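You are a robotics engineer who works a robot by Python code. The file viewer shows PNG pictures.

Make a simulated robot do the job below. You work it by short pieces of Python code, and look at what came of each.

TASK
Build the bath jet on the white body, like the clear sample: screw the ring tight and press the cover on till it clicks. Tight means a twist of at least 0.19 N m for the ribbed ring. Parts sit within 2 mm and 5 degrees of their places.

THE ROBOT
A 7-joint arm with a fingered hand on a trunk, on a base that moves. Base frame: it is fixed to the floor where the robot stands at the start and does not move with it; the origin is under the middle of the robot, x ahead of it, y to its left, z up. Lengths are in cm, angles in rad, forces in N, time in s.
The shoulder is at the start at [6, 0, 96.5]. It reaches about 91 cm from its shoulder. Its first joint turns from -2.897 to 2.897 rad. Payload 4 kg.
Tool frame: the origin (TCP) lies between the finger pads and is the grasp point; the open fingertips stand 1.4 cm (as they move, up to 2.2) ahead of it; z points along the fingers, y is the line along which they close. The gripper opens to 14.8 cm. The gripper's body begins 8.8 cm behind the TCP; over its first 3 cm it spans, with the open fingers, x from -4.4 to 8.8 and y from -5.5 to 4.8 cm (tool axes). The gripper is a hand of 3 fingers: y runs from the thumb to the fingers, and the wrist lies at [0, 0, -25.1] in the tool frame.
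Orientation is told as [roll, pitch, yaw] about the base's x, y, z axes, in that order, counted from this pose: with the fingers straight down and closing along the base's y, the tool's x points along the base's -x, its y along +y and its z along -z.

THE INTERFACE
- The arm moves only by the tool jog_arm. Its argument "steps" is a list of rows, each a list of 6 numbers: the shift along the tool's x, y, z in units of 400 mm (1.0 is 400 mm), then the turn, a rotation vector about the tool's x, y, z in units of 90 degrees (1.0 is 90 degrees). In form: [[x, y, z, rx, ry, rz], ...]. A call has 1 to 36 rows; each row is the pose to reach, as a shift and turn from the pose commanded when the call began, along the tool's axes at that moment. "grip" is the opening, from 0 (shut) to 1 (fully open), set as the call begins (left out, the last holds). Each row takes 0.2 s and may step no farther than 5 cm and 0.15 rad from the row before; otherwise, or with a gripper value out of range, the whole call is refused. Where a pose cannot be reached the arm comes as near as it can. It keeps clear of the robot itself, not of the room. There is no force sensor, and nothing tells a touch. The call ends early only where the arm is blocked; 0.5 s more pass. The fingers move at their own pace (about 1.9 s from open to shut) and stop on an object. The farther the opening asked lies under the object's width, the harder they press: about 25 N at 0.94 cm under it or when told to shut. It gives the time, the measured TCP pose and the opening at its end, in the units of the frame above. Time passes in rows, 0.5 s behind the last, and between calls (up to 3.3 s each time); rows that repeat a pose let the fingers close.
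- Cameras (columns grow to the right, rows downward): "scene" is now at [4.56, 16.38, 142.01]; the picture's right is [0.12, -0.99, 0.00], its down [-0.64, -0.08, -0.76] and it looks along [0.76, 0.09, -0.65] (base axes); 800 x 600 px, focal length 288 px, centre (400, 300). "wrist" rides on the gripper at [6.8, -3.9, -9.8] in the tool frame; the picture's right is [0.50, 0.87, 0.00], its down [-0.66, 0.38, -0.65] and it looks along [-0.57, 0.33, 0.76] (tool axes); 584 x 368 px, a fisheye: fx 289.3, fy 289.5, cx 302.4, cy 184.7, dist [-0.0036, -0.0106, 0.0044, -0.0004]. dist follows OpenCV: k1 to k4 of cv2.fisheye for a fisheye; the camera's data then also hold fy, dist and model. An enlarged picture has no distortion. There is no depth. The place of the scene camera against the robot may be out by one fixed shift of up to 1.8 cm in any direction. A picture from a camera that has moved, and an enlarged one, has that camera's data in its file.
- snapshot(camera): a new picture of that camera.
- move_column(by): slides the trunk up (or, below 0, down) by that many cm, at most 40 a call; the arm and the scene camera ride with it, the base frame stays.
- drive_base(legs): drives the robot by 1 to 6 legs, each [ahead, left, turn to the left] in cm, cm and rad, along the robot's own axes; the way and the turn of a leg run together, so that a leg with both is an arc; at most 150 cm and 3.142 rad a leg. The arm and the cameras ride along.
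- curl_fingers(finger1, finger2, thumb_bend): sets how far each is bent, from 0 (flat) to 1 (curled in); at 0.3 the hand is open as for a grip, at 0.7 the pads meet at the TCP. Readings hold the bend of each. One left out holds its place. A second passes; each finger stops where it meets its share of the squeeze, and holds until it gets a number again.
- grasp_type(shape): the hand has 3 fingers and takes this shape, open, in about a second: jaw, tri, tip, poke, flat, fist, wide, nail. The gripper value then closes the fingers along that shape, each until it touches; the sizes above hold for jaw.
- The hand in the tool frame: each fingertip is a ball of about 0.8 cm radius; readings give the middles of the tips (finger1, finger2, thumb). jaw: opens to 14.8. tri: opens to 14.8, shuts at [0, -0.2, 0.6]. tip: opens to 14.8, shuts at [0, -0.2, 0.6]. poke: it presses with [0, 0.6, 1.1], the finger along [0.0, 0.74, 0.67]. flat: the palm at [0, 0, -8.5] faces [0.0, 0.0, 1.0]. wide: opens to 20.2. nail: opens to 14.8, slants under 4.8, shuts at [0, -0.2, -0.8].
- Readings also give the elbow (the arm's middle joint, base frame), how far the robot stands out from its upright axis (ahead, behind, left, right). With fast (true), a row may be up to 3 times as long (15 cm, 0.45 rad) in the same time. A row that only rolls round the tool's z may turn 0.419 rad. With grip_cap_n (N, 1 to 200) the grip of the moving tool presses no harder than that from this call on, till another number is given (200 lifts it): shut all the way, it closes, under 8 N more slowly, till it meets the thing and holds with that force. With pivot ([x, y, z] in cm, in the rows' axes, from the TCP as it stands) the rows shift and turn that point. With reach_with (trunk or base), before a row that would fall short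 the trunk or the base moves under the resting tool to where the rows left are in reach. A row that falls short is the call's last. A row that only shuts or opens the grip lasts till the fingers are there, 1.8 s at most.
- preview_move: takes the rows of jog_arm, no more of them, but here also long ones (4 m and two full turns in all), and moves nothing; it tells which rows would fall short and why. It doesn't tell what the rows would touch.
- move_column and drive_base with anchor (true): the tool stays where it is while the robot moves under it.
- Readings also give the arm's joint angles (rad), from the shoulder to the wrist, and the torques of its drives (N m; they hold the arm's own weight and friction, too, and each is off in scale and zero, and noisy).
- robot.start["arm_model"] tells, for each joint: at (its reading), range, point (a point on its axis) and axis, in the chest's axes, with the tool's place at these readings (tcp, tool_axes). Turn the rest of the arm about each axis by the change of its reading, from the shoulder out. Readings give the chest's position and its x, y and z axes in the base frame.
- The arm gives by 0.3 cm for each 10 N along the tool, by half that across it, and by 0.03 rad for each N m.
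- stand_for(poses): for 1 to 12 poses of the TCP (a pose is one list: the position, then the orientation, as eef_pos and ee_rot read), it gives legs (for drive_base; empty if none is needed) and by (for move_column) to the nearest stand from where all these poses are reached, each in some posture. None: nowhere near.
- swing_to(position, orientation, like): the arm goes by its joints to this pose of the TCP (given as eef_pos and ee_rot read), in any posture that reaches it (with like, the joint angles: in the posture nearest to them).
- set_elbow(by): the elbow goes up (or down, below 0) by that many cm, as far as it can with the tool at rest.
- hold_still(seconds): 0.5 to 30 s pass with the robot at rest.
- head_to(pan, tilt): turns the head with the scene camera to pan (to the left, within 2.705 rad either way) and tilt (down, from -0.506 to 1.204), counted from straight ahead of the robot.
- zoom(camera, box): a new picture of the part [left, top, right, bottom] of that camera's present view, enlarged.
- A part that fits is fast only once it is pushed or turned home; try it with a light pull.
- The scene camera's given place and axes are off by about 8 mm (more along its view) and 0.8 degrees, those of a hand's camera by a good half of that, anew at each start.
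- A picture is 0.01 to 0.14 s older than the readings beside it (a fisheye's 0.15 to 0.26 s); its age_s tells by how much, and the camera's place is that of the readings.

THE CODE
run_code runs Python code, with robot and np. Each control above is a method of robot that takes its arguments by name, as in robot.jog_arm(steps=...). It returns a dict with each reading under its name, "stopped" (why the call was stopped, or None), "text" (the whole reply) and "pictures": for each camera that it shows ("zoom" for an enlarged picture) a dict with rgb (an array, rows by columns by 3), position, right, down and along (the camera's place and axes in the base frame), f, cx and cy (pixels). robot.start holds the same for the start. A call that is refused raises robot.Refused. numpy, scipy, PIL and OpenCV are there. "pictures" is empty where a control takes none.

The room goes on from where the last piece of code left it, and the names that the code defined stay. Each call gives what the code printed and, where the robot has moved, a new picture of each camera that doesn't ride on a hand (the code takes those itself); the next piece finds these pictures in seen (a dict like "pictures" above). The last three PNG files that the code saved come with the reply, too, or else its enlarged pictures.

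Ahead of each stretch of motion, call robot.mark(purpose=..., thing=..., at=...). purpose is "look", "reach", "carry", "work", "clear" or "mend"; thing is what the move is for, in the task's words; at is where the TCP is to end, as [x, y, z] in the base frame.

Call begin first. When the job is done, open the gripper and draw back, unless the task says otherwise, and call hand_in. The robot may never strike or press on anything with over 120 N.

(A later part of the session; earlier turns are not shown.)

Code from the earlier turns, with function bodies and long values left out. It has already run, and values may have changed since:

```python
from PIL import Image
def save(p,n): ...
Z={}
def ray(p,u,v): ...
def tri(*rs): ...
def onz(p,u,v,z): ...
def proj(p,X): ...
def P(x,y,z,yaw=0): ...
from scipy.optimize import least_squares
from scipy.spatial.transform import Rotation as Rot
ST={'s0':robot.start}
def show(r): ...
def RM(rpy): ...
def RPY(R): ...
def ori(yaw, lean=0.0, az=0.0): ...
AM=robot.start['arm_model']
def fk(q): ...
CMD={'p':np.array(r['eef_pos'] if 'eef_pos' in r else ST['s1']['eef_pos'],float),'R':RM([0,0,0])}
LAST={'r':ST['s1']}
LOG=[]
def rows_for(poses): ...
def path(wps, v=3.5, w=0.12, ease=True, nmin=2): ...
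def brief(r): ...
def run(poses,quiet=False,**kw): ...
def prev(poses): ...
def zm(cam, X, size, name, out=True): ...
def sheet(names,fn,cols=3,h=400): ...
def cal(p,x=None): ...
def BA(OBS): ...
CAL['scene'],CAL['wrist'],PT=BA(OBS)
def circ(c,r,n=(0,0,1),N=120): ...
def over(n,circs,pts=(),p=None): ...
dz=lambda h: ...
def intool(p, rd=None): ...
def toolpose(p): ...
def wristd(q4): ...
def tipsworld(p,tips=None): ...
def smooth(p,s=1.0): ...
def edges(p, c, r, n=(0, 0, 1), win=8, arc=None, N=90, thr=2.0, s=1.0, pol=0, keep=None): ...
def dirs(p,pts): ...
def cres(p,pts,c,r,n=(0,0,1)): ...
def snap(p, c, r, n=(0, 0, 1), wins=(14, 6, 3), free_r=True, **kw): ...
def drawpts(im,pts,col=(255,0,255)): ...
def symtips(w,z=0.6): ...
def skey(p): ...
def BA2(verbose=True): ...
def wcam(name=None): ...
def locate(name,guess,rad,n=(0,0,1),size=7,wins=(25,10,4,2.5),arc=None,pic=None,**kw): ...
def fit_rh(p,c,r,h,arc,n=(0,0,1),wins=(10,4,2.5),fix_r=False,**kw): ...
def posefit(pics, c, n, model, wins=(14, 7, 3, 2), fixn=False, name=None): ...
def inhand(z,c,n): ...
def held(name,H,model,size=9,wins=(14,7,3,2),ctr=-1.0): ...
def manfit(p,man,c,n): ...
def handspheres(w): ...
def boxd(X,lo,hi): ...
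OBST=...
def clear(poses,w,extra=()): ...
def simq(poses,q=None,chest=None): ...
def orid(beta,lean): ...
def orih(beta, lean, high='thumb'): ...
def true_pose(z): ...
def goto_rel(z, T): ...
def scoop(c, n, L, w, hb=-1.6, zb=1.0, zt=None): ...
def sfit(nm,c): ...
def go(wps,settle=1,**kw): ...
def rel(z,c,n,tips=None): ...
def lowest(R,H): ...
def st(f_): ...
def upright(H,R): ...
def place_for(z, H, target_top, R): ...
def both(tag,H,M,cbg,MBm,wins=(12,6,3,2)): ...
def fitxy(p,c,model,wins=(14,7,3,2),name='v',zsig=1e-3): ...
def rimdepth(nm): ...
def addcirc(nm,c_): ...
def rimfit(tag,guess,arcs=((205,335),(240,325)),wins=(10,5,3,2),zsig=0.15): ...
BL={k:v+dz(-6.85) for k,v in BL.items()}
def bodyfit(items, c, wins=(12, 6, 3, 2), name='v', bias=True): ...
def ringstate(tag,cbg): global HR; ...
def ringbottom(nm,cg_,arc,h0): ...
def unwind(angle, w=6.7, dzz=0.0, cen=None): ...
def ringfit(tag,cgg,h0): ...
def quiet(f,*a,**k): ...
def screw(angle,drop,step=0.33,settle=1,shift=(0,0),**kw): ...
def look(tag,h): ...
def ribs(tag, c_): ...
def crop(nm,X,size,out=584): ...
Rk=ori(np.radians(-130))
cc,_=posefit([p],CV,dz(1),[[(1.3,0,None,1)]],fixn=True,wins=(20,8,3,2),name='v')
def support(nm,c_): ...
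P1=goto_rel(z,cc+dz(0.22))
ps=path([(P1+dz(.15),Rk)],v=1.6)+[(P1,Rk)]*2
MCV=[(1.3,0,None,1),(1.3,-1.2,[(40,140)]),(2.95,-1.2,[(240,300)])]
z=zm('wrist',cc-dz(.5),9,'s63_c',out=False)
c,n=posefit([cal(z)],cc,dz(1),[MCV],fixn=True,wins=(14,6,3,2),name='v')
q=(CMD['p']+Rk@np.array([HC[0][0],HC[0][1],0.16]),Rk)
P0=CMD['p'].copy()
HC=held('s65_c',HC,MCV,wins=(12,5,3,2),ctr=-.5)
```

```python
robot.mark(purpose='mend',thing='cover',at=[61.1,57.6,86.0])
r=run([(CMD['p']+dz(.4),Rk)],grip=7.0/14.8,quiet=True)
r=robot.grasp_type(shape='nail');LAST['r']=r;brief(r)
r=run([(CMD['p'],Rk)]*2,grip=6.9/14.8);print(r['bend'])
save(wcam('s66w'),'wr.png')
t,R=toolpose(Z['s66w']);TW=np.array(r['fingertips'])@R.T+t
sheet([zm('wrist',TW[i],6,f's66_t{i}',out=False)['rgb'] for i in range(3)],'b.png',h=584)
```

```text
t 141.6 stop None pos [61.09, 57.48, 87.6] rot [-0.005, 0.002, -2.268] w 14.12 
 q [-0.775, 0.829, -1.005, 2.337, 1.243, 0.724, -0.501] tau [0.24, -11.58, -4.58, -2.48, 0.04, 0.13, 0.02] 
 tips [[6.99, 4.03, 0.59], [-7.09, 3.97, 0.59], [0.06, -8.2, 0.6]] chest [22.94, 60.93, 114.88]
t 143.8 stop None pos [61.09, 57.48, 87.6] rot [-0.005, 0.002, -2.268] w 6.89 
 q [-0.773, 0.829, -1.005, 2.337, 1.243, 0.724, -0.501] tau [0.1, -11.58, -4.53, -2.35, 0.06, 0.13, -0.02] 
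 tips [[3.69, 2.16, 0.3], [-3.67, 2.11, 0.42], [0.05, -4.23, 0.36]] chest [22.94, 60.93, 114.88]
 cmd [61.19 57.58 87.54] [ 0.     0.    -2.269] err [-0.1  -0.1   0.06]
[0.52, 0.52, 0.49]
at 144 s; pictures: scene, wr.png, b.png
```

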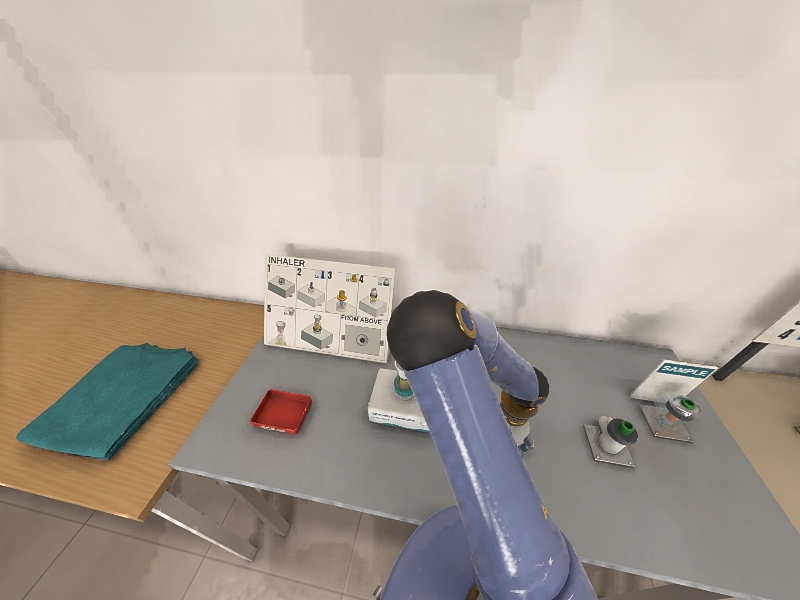

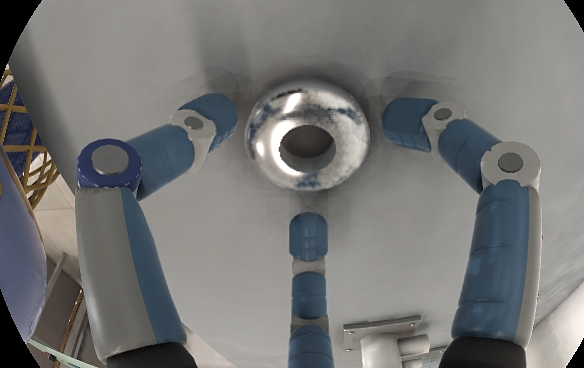

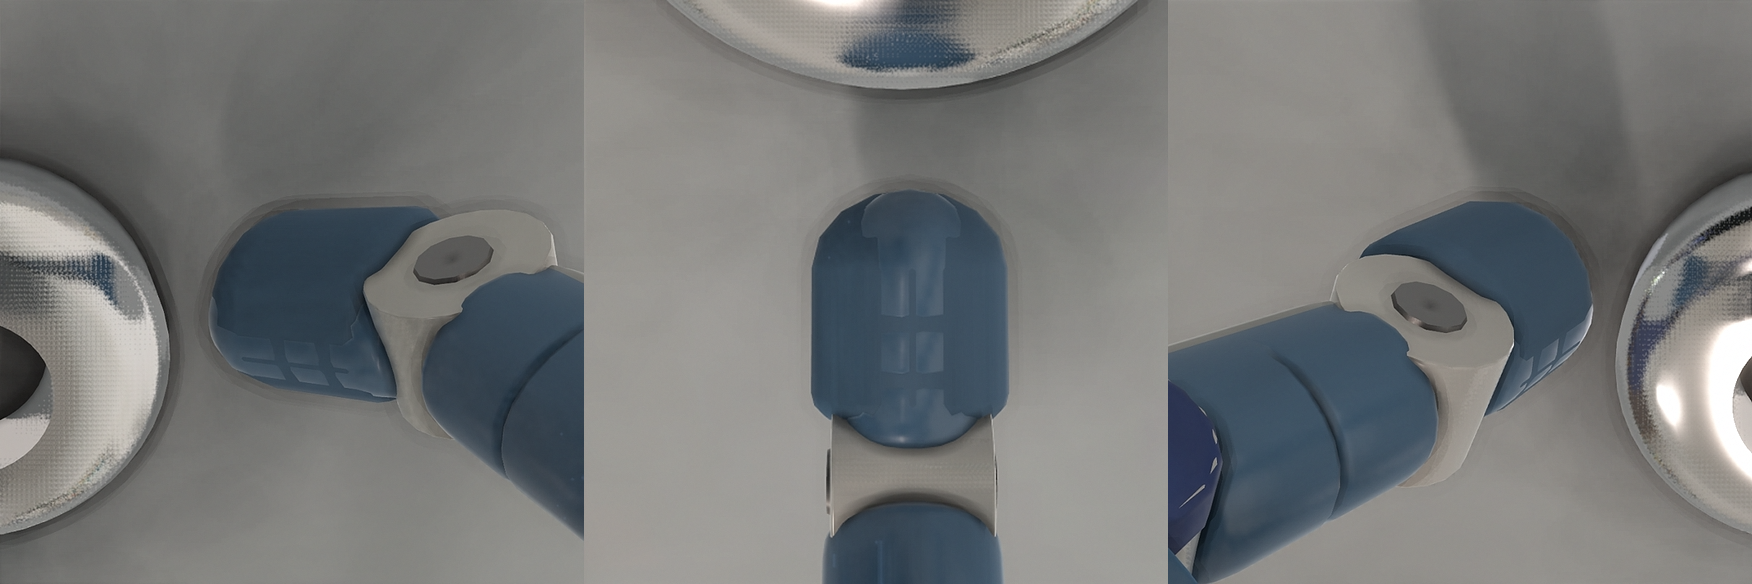

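```python
def jac(q):
    q=np.array(q,float);a_,A=fk(q);J=np.zeros((6,7))
    for i in range(7):
        dq=q.copy();dq[i]+=1e-4;b_,Bm=fk(dq);J[:,i]=np.r_[(b_-a_)/100,Rot.from_matrix(Bm@A.T).as_rotvec()]/1e-4
    return J
# gravity model from the free-air readings so far
def frames(q):
    out=[];Q=np.eye(3);tt=np.zeros(3)
    for i in range(7):
        a_=np.array(AM['axis'][i],float);a_/=np.linalg.norm(a_);c_=np.array(AM['point'][i],float)/100
        ax,pt=Q@a_,Q@c_+tt;Ri_=Rot.from_rotvec(ax*(q[i]-AM['at'][i])).as_matrix();Q=Ri_@Q;tt=Ri_@(tt-pt)+pt;out.append((ax,pt,Q.copy()))
    return out
def reg(q,j):
    F=frames(q);ax,pt,_=F[j];g=np.cross(dz(1),ax);row=[1.]
    for i in range(j,7): row+=list(g@F[i][2])
    return np.array(row)
DATA=[(l[2]['joint angles'],l[2]['joint torques']) for l in LOG]+[(s_['joint angles'],s_['joint torques']) for s_ in (robot.start,ST['s1'])]
GM={}
for j in range(1,6):
    A=np.array([reg(q,j) for q,_ in DATA]);y=np.array([t_[j] for _,t_ in DATA]);w=np.ones(len(y))
    for it in range(8):
        x=np.linalg.solve((A.T*w)@A+1e-3*np.eye(A.shape[1]),(A.T*w)@y);e=y-A@x;w=1/(1+(e/(2*np.median(np.abs(e))*1.48))**2)
    GM[j]=(x,np.median(np.abs(e))*1.48)
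print({j:round(v[1],2) for j,v in GM.items()})
def force(r):
    q=r['joint angles'];tau=np.array(r['joint torques']);J=jac(q)[:3]
    e=np.array([tau[0]-0.12]+[tau[j]-reg(q,j)@GM[j][0] for j in range(1,6)]);sg=np.array([.2]+[GM[j][1] for j in range(1,6)])
    F=np.linalg.lstsq(-(J[:,:6]/sg).T,e/sg,rcond=None)[0];return F.round(1)
for l in LOG[-8:]: print(l[2]['time'],force(l[2]))
z=zm('wrist',cc-dz(.5),9,'s66_c',out=False);c,n=posefit([cal(z)],cc,dz(1),[MCV],fixn=True,wins=(14,6,3,2),name='v');HC=inhand(z,c,n)
d=np.array([HC[0][0],HC[0][1],HC[0][2]+1.2-(0.36+0.8)+0.25]);P1=CMD['p']+Rk@d;print(d)
r=go([(P1,Rk)],v=0.5,ease=False);print('force',force(r))
z=zm('wrist',cc-dz(.5),9,'s67_c',out=False);c,n=posefit([cal(z)],cc,dz(1),[MCV],fixn=True,wins=(14,6,3,2),name='v');HC=inhand(z,c,n);save(Z['v'],'a.png')
```

```text
{1: np.float64(0.32), 2: np.float64(0.18), 3: np.float64(0.15), 4: np.float64(0.04), 5: np.float64(0.08)}
127.3 [ 0.2 -0.6 -1.9]
132.5 [ 0.2 -0.1 -0.9]
135.2 [ 0.2 -0.1 -1.2]
136.7 [-0.1 -0.  -0.7]
138.7 [0.2 0.  0.6]
140.0 [ 0.1 -0.3  1.6]
140.7 [-0.1  0.1  0.4]
143.8 [-0.1 -0.2 -0.2]
fit [61.043 57.827 86.383] axis [0. 0. 1.] tilt deg 0.0 med 0.11
in tool [ 0.155 -0.252  1.143] [ 0.0028 -0.0071 -1.    ]
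[ 0.15484944 -0.25187164  1.43257421]
t 144.7 stop None pos [61.11, 57.71, 86.33] rot [-0.003, 0.001, -2.27] w 6.88 
 q [-0.754, 0.852, -0.962, 2.335, 1.29, 0.702, -0.527] tau [0.21, -11.36, -3.47, -1.45, 0.06, -0.02, -0.06] 
 tips [[3.69, 2.16, 0.3], [-3.56, 2.14, 0.41], [0.05, -4.23, 0.36]] chest [22.92, 60.94, 114.89]
 cmd [61.1  57.86 86.11] [ 0.     0.    -2.269] err [ 0.01 -0.15  0.22]
force [-0.1  0.1  5.2]
fit [61.069 57.814 86.19 ] axis [0. 0. 1.] tilt deg 0.0 med 0.13
in tool [-0.056 -0.023  0.066] [ 0.0043 -0.004  -1.    ]
at 145 s; pictures: scene, a.png
```

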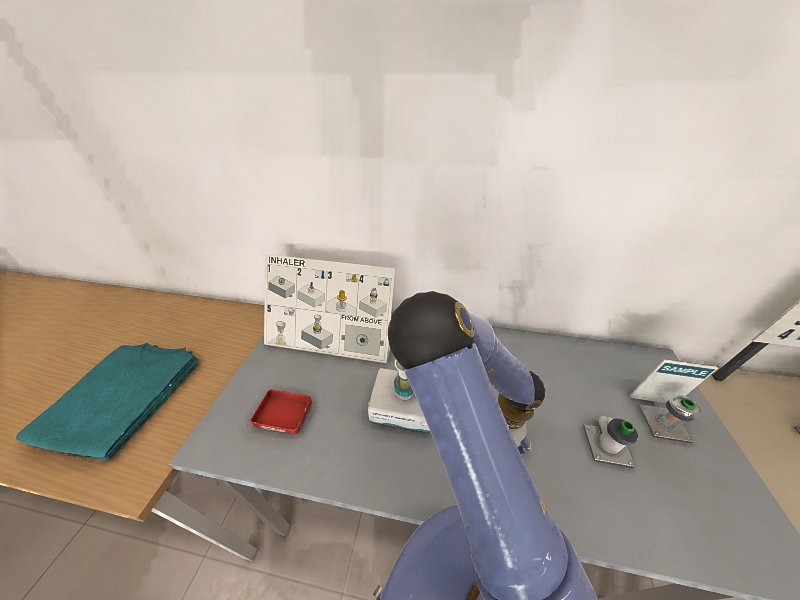

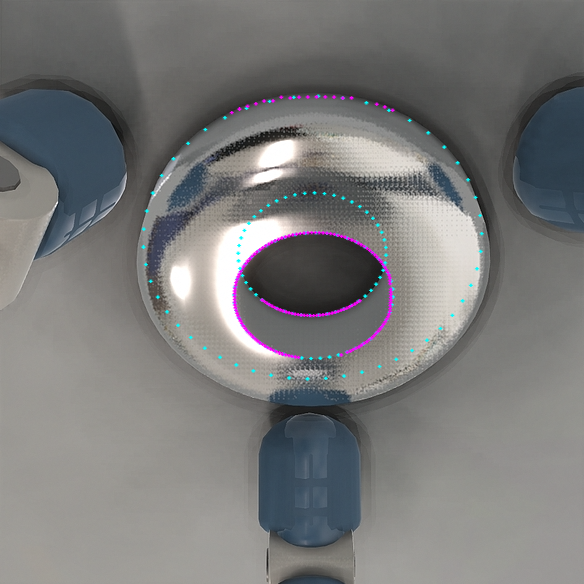

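```python
P0=CMD['p'].copy()
r=run([(P0-dz(h),Rk) for h in (0.1,0.25,0.45,0.65,0.8,0.8,0.8)],grip=0.0,grip_cap_n=15);print('force',force(r))
z=zm('wrist',cc-dz(.5),9,'s68_c',out=False);t,R=toolpose(z);c,n=posefit([cal(z)],t+R@np.array([0,0,-.2]),dz(1),[MCV],fixn=True,wins=(14,6,3,2),name='v');HC=inhand(z,c,n);save(Z['v'],'a.png')
print('ball heights',HC[0][2]+1.2-np.array(r['fingertips'])[:,2],'rho',np.hypot(*(np.array(r['fingertips'])[:,:2]-HC[0][:2]).T))
```

```text
t 146.6 stop None pos [61.07, 57.79, 85.61] rot [-0.003, 0.004, -2.265] w 5.05 
 q [-0.74, 0.86, -0.937, 2.337, 1.318, 0.689, -0.55] tau [0.08, -9.7, -1.52, -0.68, -0.06, 0.38, 0.1] 
 tips [[2.88, 1.72, -0.66], [-2.91, 1.6, -0.63], [-0.02, -3.39, -0.44]] chest [22.91, 60.93, 114.89]
 cmd [61.1  57.86 85.31] [ 0.     0.    -2.269] err [-0.03 -0.07  0.3 ]
force [ 0.8 -1.1 12.3]
fit [61.033 58.023 86.368] axis [0. 0. 1.] tilt deg 0.0 med 0.13
in tool [ 0.078 -0.07  -0.753] [ 0.0042 -0.0071 -1.    ]
ball heights [1.10678085 1.07678085 0.88678085] rho [3.32490799 3.42305902 3.32145049]
at 147 s; pictures: scene, a.png
```

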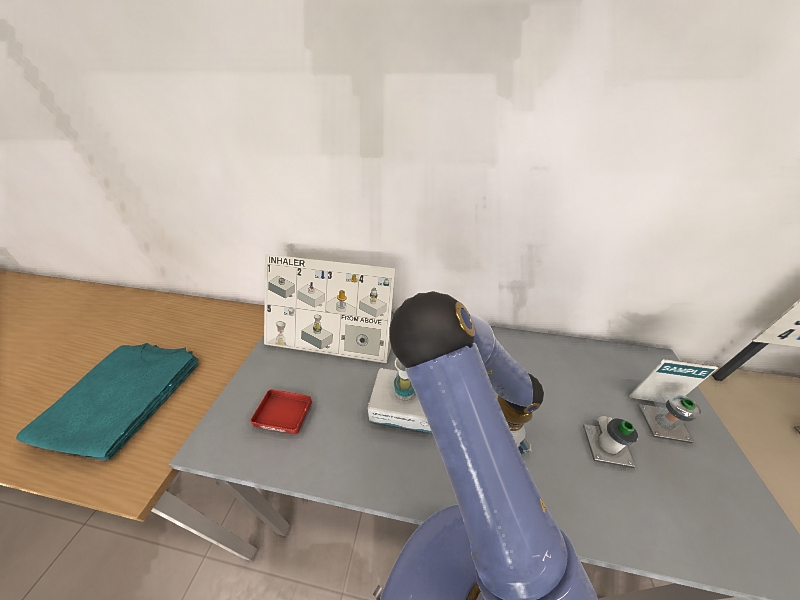

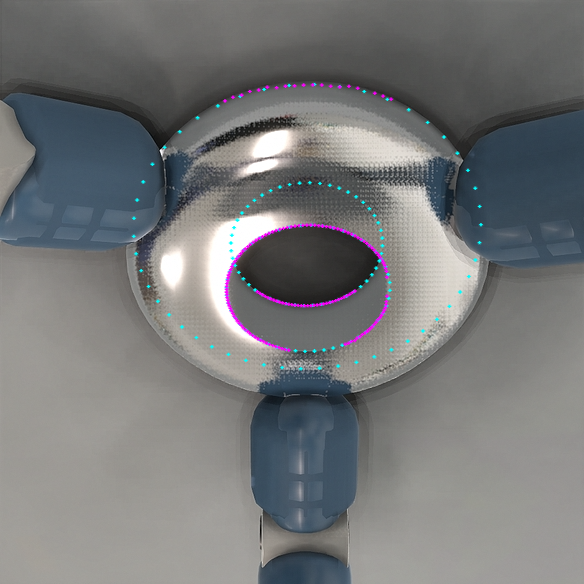

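```python
P0=CMD['p'].copy()
def cov(tag,zg):
    z=zm('wrist',cc-dz(.5),9,tag,out=False);t,R=toolpose(z);g=np.array([c[0],c[1],zg]);c_,n_=posefit([cal(z)],g,dz(1),[MCV],wins=(18,8,3,2),name='v');H=inhand(z,c_,n_)
    tp=np.array(LAST['r']['fingertips']);print('ball over cover foot',((tp-H[0])@H[1]+1.2).round(2),'rho',np.linalg.norm(np.cross(tp-H[0],H[1]),axis=1).round(2),'force',force(LAST['r']));return H,c_
r=run([(P0+dz(h),Rk) for h in (0.2,0.45,0.7,0.9,0.9)],quiet=True);print(r['eef_pos'],r['gripper_width'],r['fingertips'])
HC,c1=cov('s69_c',86.35);im1=Z['v']['rgb']
r=run([(P0+dz(h),Rk) for h in (1.05,1.25,1.4,1.4)],quiet=True);print(r['eef_pos'],r['gripper_width'],r['fingertips'])
HC,c1=cov('s70_c',86.45);sheet([im1,Z['v']['rgb']],'a.png',cols=2,h=584)
```

```text
[61.17, 57.85, 86.28] 5.09 [[2.87, 1.72, -0.69], [-2.86, 1.54, -0.7], [0.05, -3.23, -0.29]]
fit [60.997 58.106 86.787] axis [-0.0444  0.0501  0.9978] tilt deg 3.84 med 0.06
in tool [ 0.052 -0.162 -0.616] [ 0.0128 -0.0718 -0.9973]
ball over cover foot [1.17 1.12 1.1 ] rho [3.39 3.37 3.08] force [-0.1 -0.2 -0.3]
[61.2, 57.95, 86.72] 5.12 [[2.78, 1.75, -0.61], [-2.81, 1.6, -0.57], [0.04, -3.13, -0.28]]
fit [61.168 57.704 85.259] axis [0.0687 0.4962 0.8655] tilt deg 30.06 med 0.75
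in tool [-0.146  0.25   1.423] [ 0.4291 -0.2705 -0.8618]
ball over cover foot [3.8  1.41 3.66] rho [2.86 3.58 2.88] force [0.1 0.1 0.1]
at 149 s; pictures: scene, a.png
```

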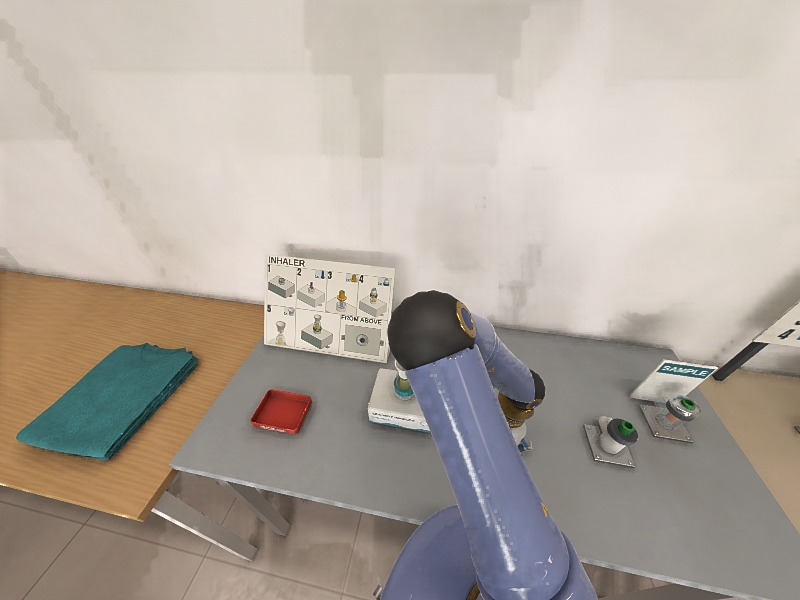

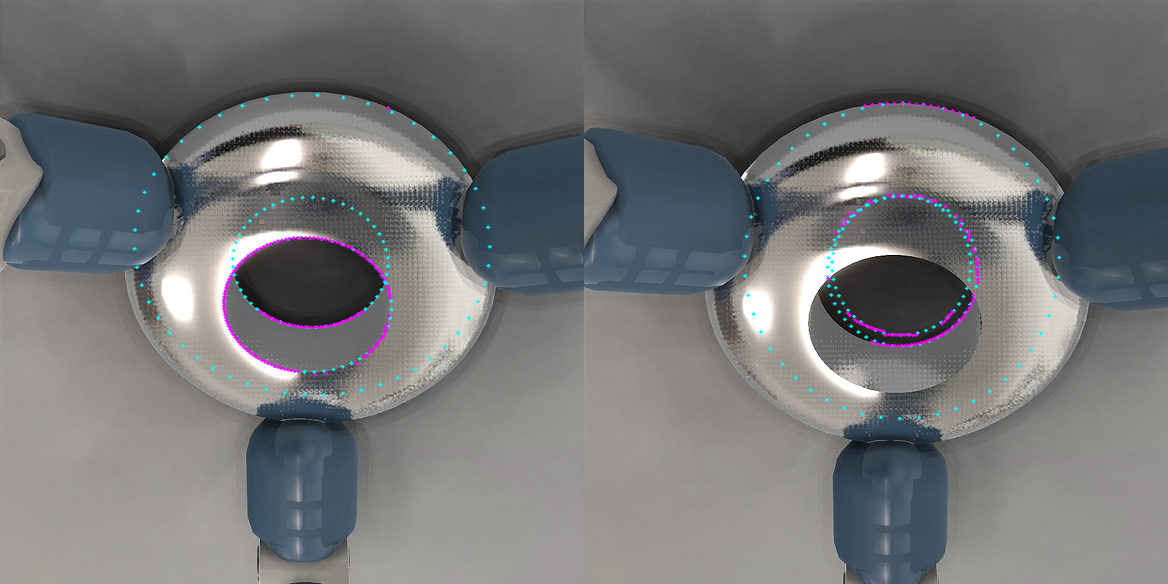

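```python
H69=(np.array([0.052,-0.162,-0.616]),np.array([0.0128,-0.0718,-0.9973]))
z=Z['s70_c'];t,R=toolpose(z);c_,n_=posefit([cal(z)],t+R@H69[0],R@H69[1],[MCV],wins=(8,4,2),name='v');HC=inhand(z,c_,n_);save(Z['v'],'a.png')
tp=np.array(LAST['r']['fingertips']);print(((tp-HC[0])@HC[1]+1.2).round(2),np.linalg.norm(np.cross(tp-HC[0],HC[1]),axis=1).round(2),LAST['r']['bend'])
save(wcam('s70w'),'wr.png');zm('scene',c_+dz(1),14,'s70_s')
```

```text
fit [61.049 58.109 87.273] axis [-0.0381  0.0303  0.9988] tilt deg 2.79 med 0.07
in tool [ 0.098 -0.113 -0.588] [ 0.0035 -0.0549 -0.9985]
[1.13 1.08 1.06] [3.26 3.37 3.03] [0.6, 0.6, 0.51]
at 149 s; pictures: a.png, wr.png, s70_s.png
```

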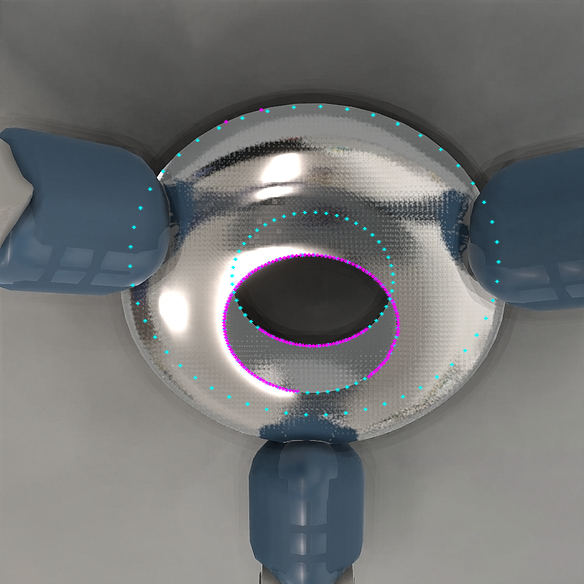

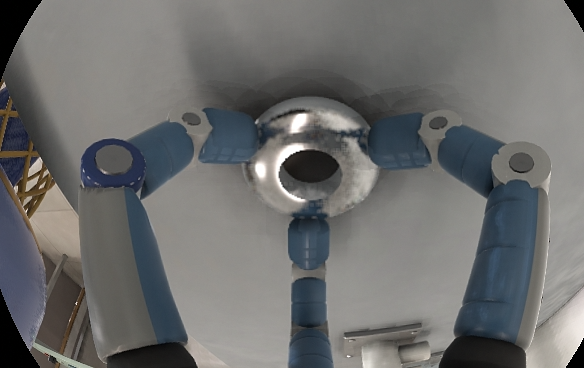

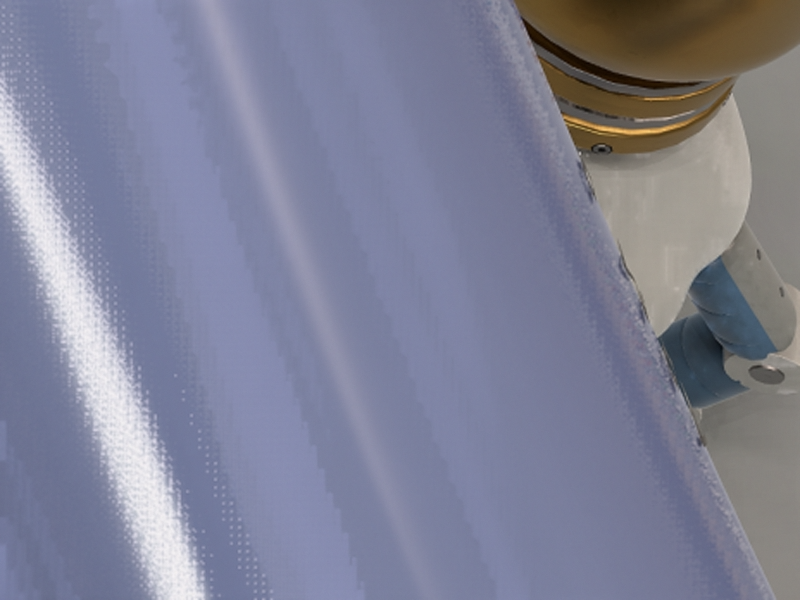

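```python
import inspect
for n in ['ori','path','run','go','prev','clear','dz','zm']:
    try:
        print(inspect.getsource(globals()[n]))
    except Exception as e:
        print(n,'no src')
S=robot.snapshot(camera='scene')['pictures']['scene'];S['cam']='scene';save(S,'s.png')
W=wcam('w');save(W,'w.png')
HC2=held('c3',HC,MCV,wins=(8,4,2),ctr=-.5);save(Z['v'],'v.png')
```

```text
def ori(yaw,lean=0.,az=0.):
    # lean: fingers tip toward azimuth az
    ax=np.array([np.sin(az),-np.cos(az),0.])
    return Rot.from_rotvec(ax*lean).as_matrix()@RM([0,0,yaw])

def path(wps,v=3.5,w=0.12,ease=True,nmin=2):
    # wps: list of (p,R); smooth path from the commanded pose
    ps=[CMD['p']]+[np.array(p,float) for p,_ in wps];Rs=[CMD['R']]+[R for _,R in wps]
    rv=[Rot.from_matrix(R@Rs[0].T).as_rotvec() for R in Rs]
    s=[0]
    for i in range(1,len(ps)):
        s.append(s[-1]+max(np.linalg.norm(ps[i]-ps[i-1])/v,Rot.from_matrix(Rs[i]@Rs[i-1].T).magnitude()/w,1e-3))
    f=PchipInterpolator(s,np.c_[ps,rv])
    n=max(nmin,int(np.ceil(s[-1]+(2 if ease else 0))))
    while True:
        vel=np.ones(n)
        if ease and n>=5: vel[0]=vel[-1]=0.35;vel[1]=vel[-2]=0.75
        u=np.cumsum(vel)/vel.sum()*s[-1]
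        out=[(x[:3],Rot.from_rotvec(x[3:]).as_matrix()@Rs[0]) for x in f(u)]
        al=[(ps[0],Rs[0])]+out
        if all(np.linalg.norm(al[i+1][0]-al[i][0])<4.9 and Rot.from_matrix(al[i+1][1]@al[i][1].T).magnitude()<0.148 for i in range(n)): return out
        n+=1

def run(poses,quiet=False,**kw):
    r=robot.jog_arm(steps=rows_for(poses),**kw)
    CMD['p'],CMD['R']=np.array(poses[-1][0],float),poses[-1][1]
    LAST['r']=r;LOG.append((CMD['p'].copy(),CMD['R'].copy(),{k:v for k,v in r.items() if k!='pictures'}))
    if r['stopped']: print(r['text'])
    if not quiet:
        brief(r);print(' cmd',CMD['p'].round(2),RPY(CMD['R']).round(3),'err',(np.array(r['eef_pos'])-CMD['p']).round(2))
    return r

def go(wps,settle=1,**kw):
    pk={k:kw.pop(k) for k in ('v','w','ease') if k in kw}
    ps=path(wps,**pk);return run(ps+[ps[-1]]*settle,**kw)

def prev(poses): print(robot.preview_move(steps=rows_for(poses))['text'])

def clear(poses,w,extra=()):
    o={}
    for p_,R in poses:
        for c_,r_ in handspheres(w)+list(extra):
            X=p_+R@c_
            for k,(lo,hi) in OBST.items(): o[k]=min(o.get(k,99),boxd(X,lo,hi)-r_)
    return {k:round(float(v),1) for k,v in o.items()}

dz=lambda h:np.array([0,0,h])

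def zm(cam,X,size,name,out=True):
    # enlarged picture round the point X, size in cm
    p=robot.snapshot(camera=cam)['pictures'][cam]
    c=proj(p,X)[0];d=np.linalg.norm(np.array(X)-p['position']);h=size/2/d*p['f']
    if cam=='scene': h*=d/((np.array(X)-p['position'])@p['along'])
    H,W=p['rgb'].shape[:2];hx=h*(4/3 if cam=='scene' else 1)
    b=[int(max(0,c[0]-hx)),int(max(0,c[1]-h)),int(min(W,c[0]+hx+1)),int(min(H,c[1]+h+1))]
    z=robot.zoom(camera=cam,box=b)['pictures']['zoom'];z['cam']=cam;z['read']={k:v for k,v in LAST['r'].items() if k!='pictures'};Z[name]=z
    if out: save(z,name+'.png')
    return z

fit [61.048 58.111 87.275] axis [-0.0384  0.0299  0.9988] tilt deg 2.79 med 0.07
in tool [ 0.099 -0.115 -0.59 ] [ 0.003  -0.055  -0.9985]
at 149 s; pictures: s.png, w.png, v.png
```

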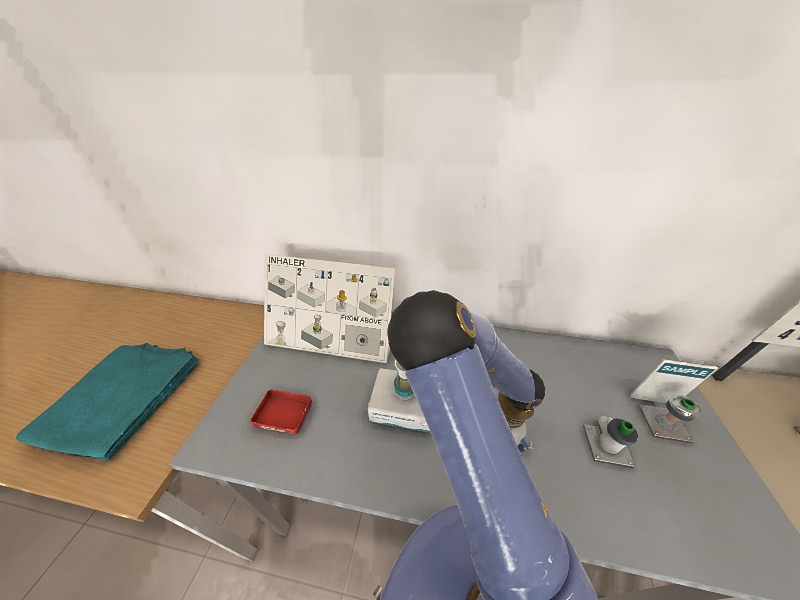

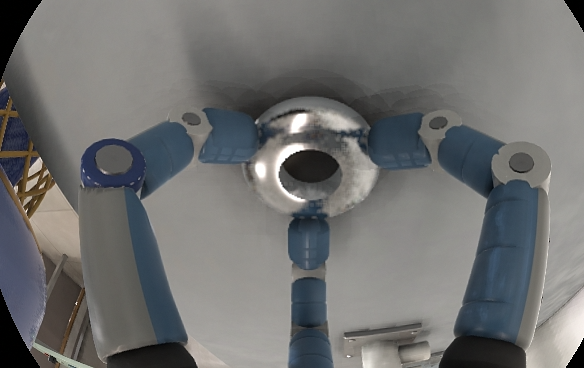

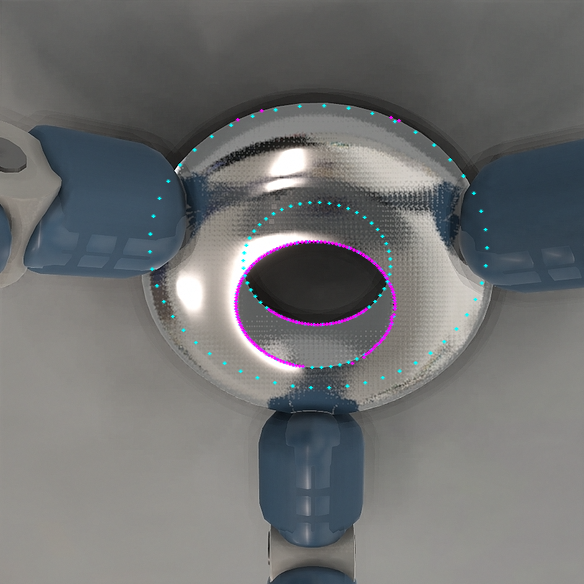

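```python
HC=HC2
zc=Z['c3']
t,Rm=toolpose(zc);dR=Rm@CMD['R'].T;print('meas vs cmd',(t-CMD['p']).round(2),Rot.from_matrix(dR).as_rotvec().round(4))
Ru=upright(HC,Rk);print(RPY(Ru))
AX=np.array([65.35,29.12,0.])
top_h=95.58+1.2+0.9
ph=AX+dz(top_h)-Ru@HC[0]-np.array([0.05,0.05,0]);print(ph)
p0=CMD['p'].copy()
wps=[(np.array([61.8,52,88.2]),Rk),(np.array([63.2,43,93.5]),Rot.from_rotvec(.5*Rot.from_matrix(Ru@Rk.T).as_rotvec()).as_matrix()@Rk),(np.array([64.6,35,97.6]),Ru),(ph,Ru)]
ps=path(wps,v=1.7);print(len(ps));prev(ps+[ps[-1]]*2)
for p_,R_ in ps: print(p_.round(1),end=' ')
print(OBST)
```

```text
meas vs cmd [-0.03  0.11 -0.03] [0.0077 0.0019 0.003 ]
[-0.05502159  0.00301312 -2.26901094]
[65.30012372 28.94237783 97.08378828]
21
every row is in reach
fingertips at the last pose, as now bent (base frame): [[68.4, 29.9, 97.4], [64.7, 25.6, 97.4], [62.9, 30.9, 97.4]]
[61.2 57.3 86.8] [61.3 56.  87. ] [61.5 54.4 87.4] [61.7 52.9 87.9] [61.9 51.4 88.4] [62.1 49.9 89.1] [62.3 48.5 90. ] [62.5 47.1 90.9] [62.8 45.7 91.8] [63.  44.3 92.7] [63.2 42.9 93.6] [63.5 41.5 94.5] [63.7 40.  95.4] [64.  38.6 96.4] [64.3 37.1 97.1] [64.5 35.6 97.6] [64.7 34.1 97.6] [64.9 32.5 97.6] [65.1 30.8 97.4] [65.2 29.5 97.2] [65.3 28.9 97.1] {'sign': ([79.5, 5, 85], [82, 17.3, 102.4]), 'sample': ([70.4, 8.6, 85], [78.5, 14.6, 95.8]), 'body': ([63.1, 26.8, 85], [67.8, 31.5, 92.9]), 'table': ([40, -5, 0], [102, 140, 85.05]), 'wall': ([101.3, -50, 0], [120, 20, 200]), 'cover': ([58, 54.6, 85], [64.2, 60.7, 86.5]), 'ring': ([88.3, 48.4, 85], [94, 54.1, 87]), 'beige': ([77, 65, 85], [81, 69, 90]), 'inh': ([64, 73, 85], [78, 93, 93]), 'port': ([67, 27.2, 85], [71.4, 30.5, 91]), 'fun': ([66, 78, 85], [74, 87, 105])}
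at 149 s; pictures: scene
```

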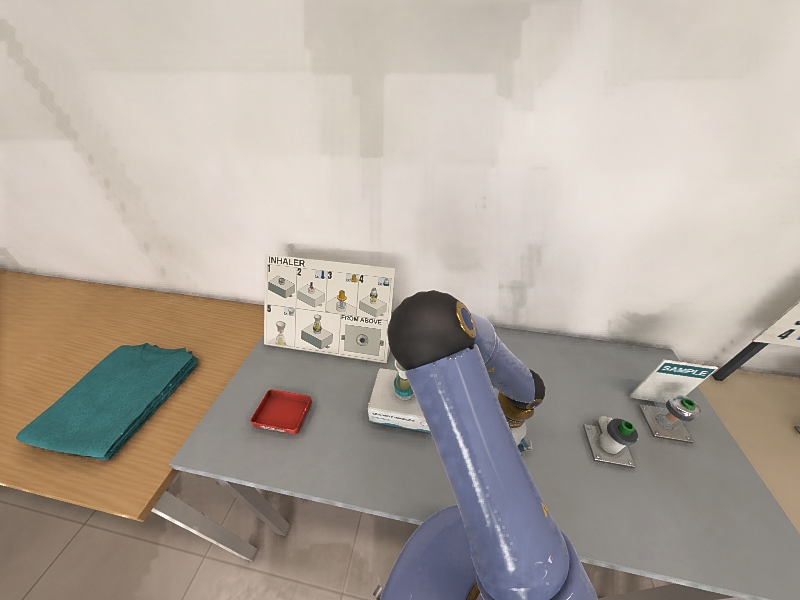

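```python
robot.mark(purpose='carry',thing='cover',at=[65.3,28.95,94.4])
Rh=Rot.from_rotvec(.6*Rot.from_matrix(Ru@Rk.T).as_rotvec()).as_matrix()@Rk
wps=[(np.array([61.7,54,88.6]),Rk),(np.array([62.9,47,94.2]),Rh),(np.array([64.1,40,97.7]),Ru),(np.array([65.0,32.5,97.8]),Ru),(ph,Ru)]
ps=path(wps,v=1.7)
r=run(ps+[ps[-1]]*2)
W=wcam('w');save(W,'w.png')
H2=held('c4',HC,MCV,wins=(8,4,2),ctr=-.5);save(Z['v'],'v.png')
print(force(r))
```

```text
t 153.7 stop None pos [65.31, 28.67, 96.84] rot [-0.057, 0.005, -2.266] w 5.18 
 q [0.01, 0.953, -1.101, 1.644, 0.89, 1.196, -0.66] tau [-0.27, -15.84, -6.72, -3.67, 0.07, 0.09, -0.08] 
 tips [[2.78, 1.78, -0.57], [-2.77, 1.75, -0.6], [-0.03, -3.18, -0.37]] chest [22.94, 60.92, 114.93]
 cmd [65.3  28.94 97.08] [-0.055  0.003 -2.269] err [ 0.01 -0.27 -0.24]
fit [65.441 28.878 97.352] axis [ 0.0089 -0.0478  0.9988] tilt deg 2.79 med 0.4
in tool [ 0.148  0.021 -0.67 ] [-0.0234 -0.0191 -0.9995]
[-0.1 -0.1 -0.5]
at 154 s; pictures: scene, w.png, v.png
```

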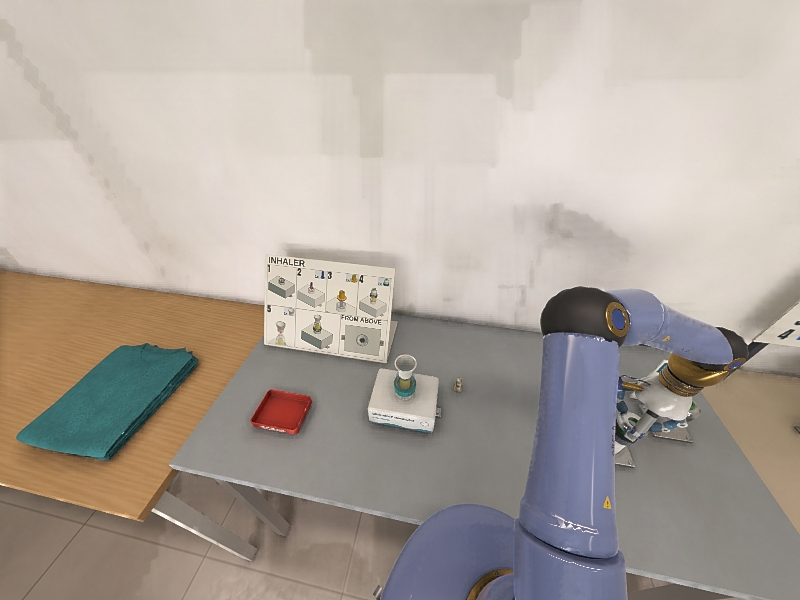

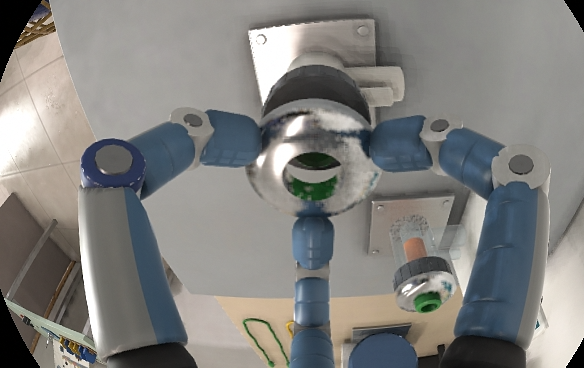

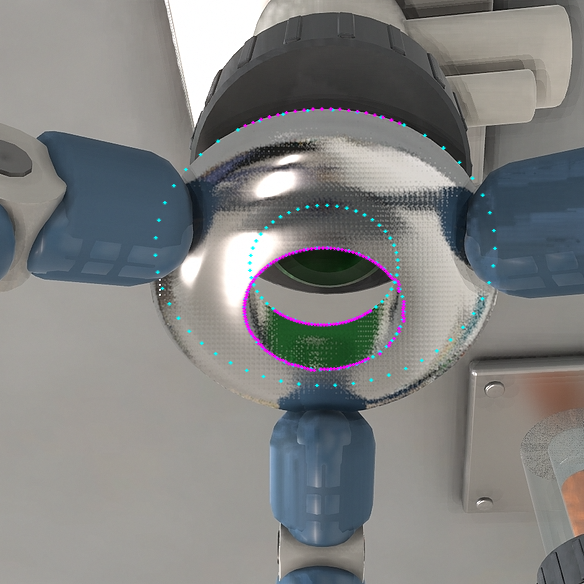

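```python
t,R=toolpose(wcam());c=t+R@H2[0]
z1=zm('wrist',c+dz(-.5),4.5,'h1')
z2=zm('wrist',AX+dz(90),15,'h2')
z3=zm('wrist',c+dz(-1),9,'h3')
```

```text
at 154 s; pictures: h1.png, h2.png, h3.png
```

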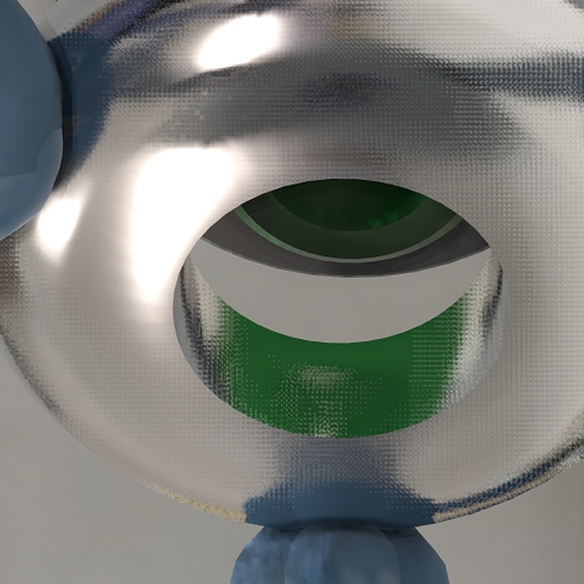

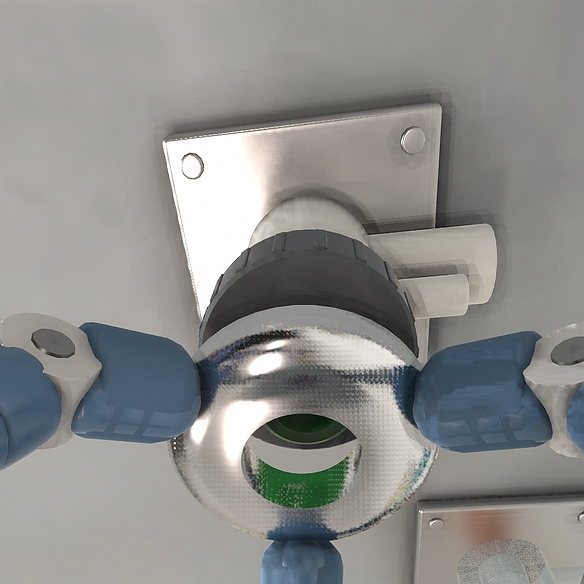

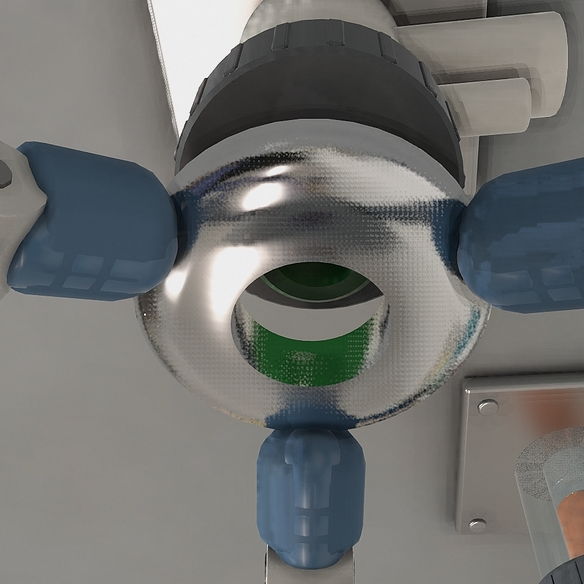

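```python
p1,p2,p3=cal('h1'),cal('h2'),cal('h3')
t,R=toolpose(Z['h1']);print('tool',t.round(3),(t-CMD['p']).round(3),Rot.from_matrix(R@CMD['R'].T).as_rotvec().round(4))
cc,nn=posefit([p1,p3],t+R@H2[0],R@H2[1],[[(1.3,0,None),(1.3,-1.2,[(45,135)])],[(2.95,-1.2,[(235,305)])]],wins=(8,4,2),name='v');save(Z['v'],'a.png')
c0=np.array([65.35,29.12,92.83])
items=[(p2,BL['FL'],.35,None,0),(p2,BL['BL'],.35,None,0),(p3,dz(2.75-2.075-1.72),2.83,[(255,290)],1),(p1,dz(2.75-2.075-.05),2.79,[(70,110)],1),(p1,dz(2.75),.793,[(50,130)],1)]
im=over('h1',[(c0+dz(2.75),.793,dz(1)),(c0+dz(2.75),1.05,dz(1)),(c0+dz(2.55),1.25,dz(1)),(c0+dz(.65),2.79,dz(1))]);Image.fromarray(im).save('b.png')
im=over('h2',[(c0+BL[k],.35,dz(1)) for k in BL]+[(c0+dz(.65),2.79,dz(1)),(c0+dz(-1.05),2.83,dz(1))]);Image.fromarray(im).save('c.png')
```

```text
tool [65.304 28.806 96.684] [ 0.004 -0.137 -0.4  ] [ 0.0045 -0.0018  0.0038]
fit [65.416 28.802 97.24 ] axis [ 0.0112 -0.0409  0.9991] tilt deg 2.43 med 0.1
at 154 s; pictures: a.png, b.png, c.png
```

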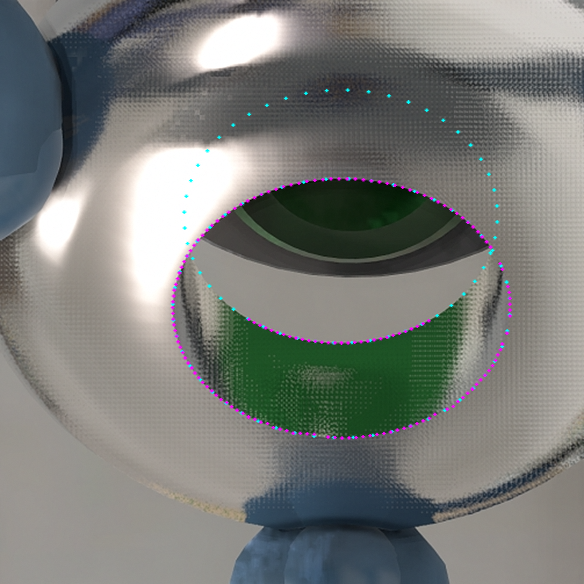

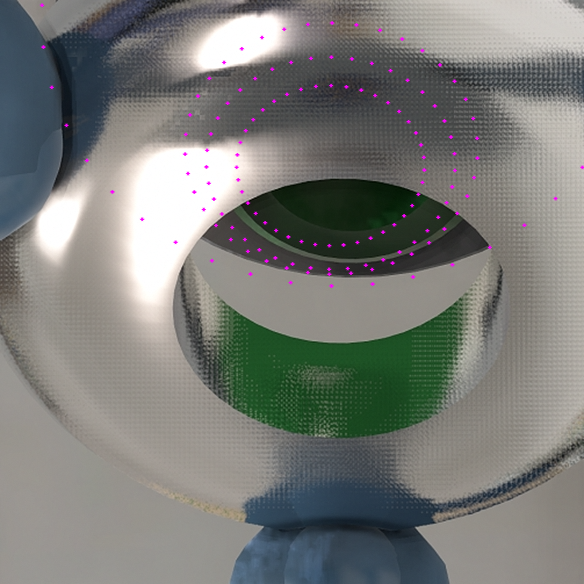

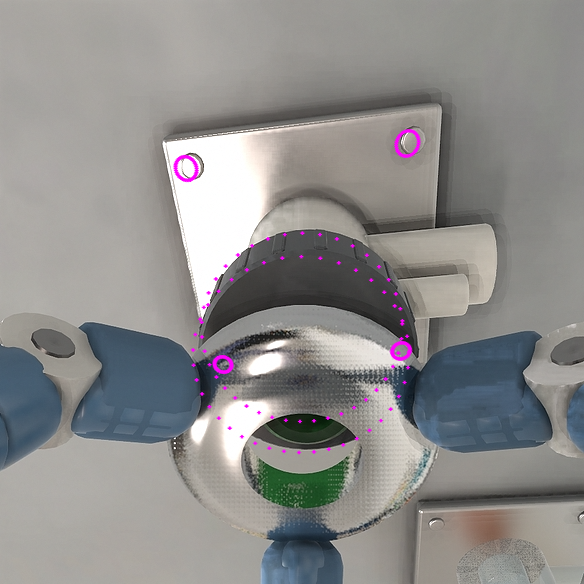

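```python
c0=np.array([65.47,29.22,92.83])
items=[(p1,dz(2.75),.793,[(50,130)],0),(p2,BL['FL'],.35,None,0),(p2,BL['BL'],.35,None,0),(p3,dz(2.75-2.075-1.72),2.83,[(255,290)],1),(p1,dz(2.75-2.075-.05),2.79,[(70,110)],1)]
cb6=bodyfit(items,c0,wins=(10,6,3,2));save(Z['v'],'a.png')
im=over('h1',[(cb6+dz(2.75),.793,dz(1)),(cb6+dz(2.75),1.05,dz(1)),(cb6+dz(2.55),1.25,dz(1)),(cb6+dz(.65),2.79,dz(1))]);Image.fromarray(im).save('b.png')
im=over('h2',[(cb6+BL[k],.35,dz(1)) for k in BL]+[(cb6+dz(.65),2.79,dz(1)),(cb6+dz(-1.05),2.83,dz(1))]);Image.fromarray(im).save('c.png')
print('hole bottom',cc-1.2*nn,'green top',cb6+dz(2.75))
```

```text
body [65.535 29.14  92.672] bolt bias [ 0.04  -0.002 -0.001] med 0.16
hole bottom [65.40261227 28.85059171 96.04106841] green top [65.53452618 29.13997875 95.42171898]
at 154 s; pictures: a.png, b.png, c.png
```

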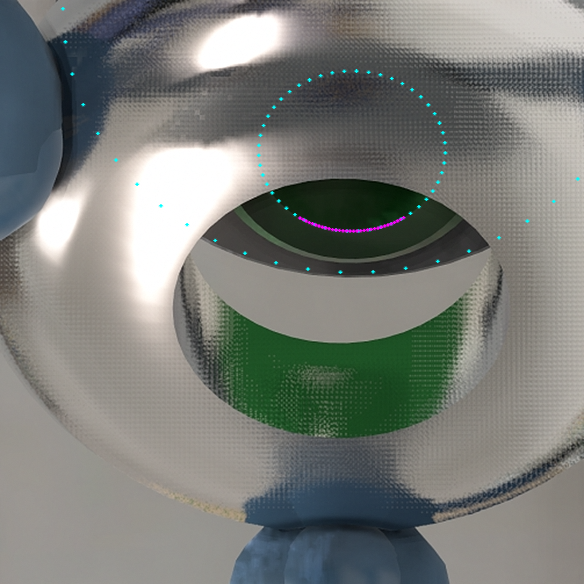

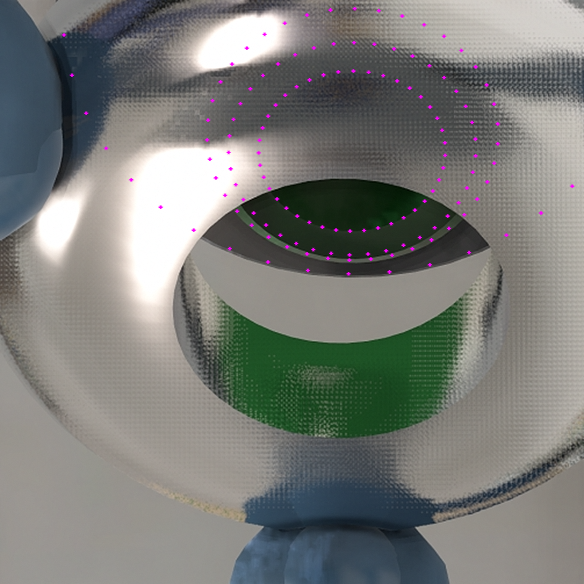

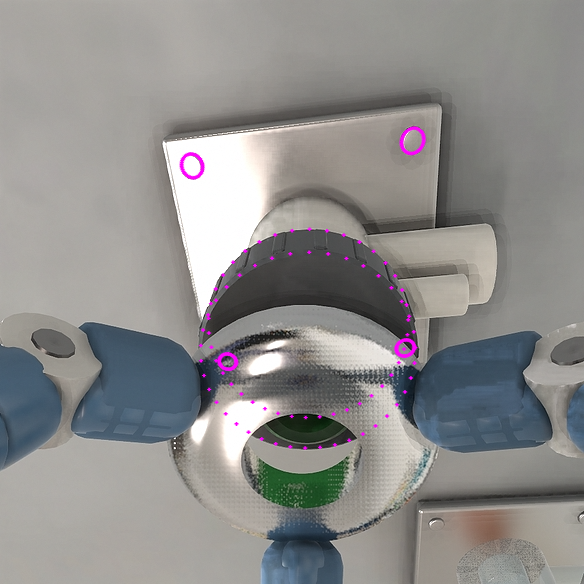

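```python
H3=inhand(Z['h1'],cc,nn)
t,Rm=toolpose(Z['h1']);dR=Rm@CMD['R'].T
R2=dR.T@upright(H3,Rm);print(RPY(R2))
tgt=np.array([cb6[0],cb6[1],cb6[2]+2.75+1.2+0.35])
pc=place_for(Z['h1'],H3,tgt,R2);print(pc,CMD['p'])
ps=path([(pc,R2)],v=.12,w=.02,ease=False);print(len(ps))
r=run(ps+[ps[-1]]*2)
def cover_look(tag,H,cb):
    t,R=toolpose(wcam());c=t+R@H[0]
    zm('wrist',c+dz(-.5),4.5,tag+'1',out=False);zm('wrist',AX+dz(90),15,tag+'2',out=False);zm('wrist',c+dz(-1),9,tag+'3',out=False)
    p1,p2,p3=cal(tag+'1'),cal(tag+'2'),cal(tag+'3')
    t,R=toolpose(Z[tag+'1']);print('tool',t.round(3),(t-CMD['p']).round(3),Rot.from_matrix(R@CMD['R'].T).as_rotvec().round(4))
    cc,nn=posefit([p1,p3],t+R@H[0],R@H[1],[[(1.3,0,None),(1.3,-1.2,[(45,135)])],[(2.95,-1.2,[(235,305)])]],wins=(12,6,3,2),name='v');save(Z['v'],'a.png')
    items=[(p2,BL['FL'],.35,None,0),(p2,BL['BL'],.35,None,0),(p3,dz(2.75-2.075-1.72),2.83,[(255,290)],1)]
    cb=bodyfit(items,cb,wins=(10,6,3,2));save(Z['v'],'b.png')
    items+=[(p1,dz(2.75),.793,[(50,130)],0)]
    im=over(tag+'1',[(cb+dz(2.75),.793,dz(1)),(cb+dz(2.75),1.05,dz(1)),(cb+dz(.65),2.79,dz(1))]);Image.fromarray(im).save('c.png')
    print('hole bottom - green top',(cc-1.2*nn-cb-dz(2.75)).round(3))
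    return cc,nn,cb,inhand(Z[tag+'1'],cc,nn)
cc,nn,cb7,H4=cover_look('i',H3,cb6);print(force(r))
```

```text
in tool [ 0.073  0.058 -0.56 ] [-0.0166 -0.0217 -0.9996]
[-0.02026267 -0.02123845 -2.26920394]
[65.42484477 29.25804985 96.81458399] [65.30012372 28.94237783 97.08378828]
4
t 155.0 stop None pos [65.44, 29.14, 96.83] rot [-0.03, -0.019, -2.266] w 5.17 
 q [-0.03, 0.944, -1.114, 1.682, 0.894, 1.148, -0.654] tau [0.29, -15.02, -6.44, -4.2, -0.04, 0.2, -0.01] 
 tips [[2.78, 1.78, -0.57], [-2.68, 1.84, -0.61], [-0.03, -3.18, -0.37]] chest [22.94, 60.91, 114.93]
 cmd [65.42 29.26 96.81] [-0.02  -0.021 -2.269] err [ 0.02 -0.12  0.02]
tool [65.255 29.195 96.631] [-0.17  -0.063 -0.184] [0.0089 0.0056 0.0028]
fit [65.375 29.243 97.166] axis [0.0119 0.0041 0.9999] tilt deg 0.72 med 0.1
body [65.397 29.191 92.706] bolt bias [ 0.029  0.003 -0.   ] med 0.24
hole bottom - green top [-0.036  0.047  0.511]
in tool [ 0.105  0.046 -0.539] [-0.0072 -0.0238 -0.9997]
[ 0.2 -0.2 -0.8]
at 155 s; pictures: scene, a.png, b.png, c.png
```

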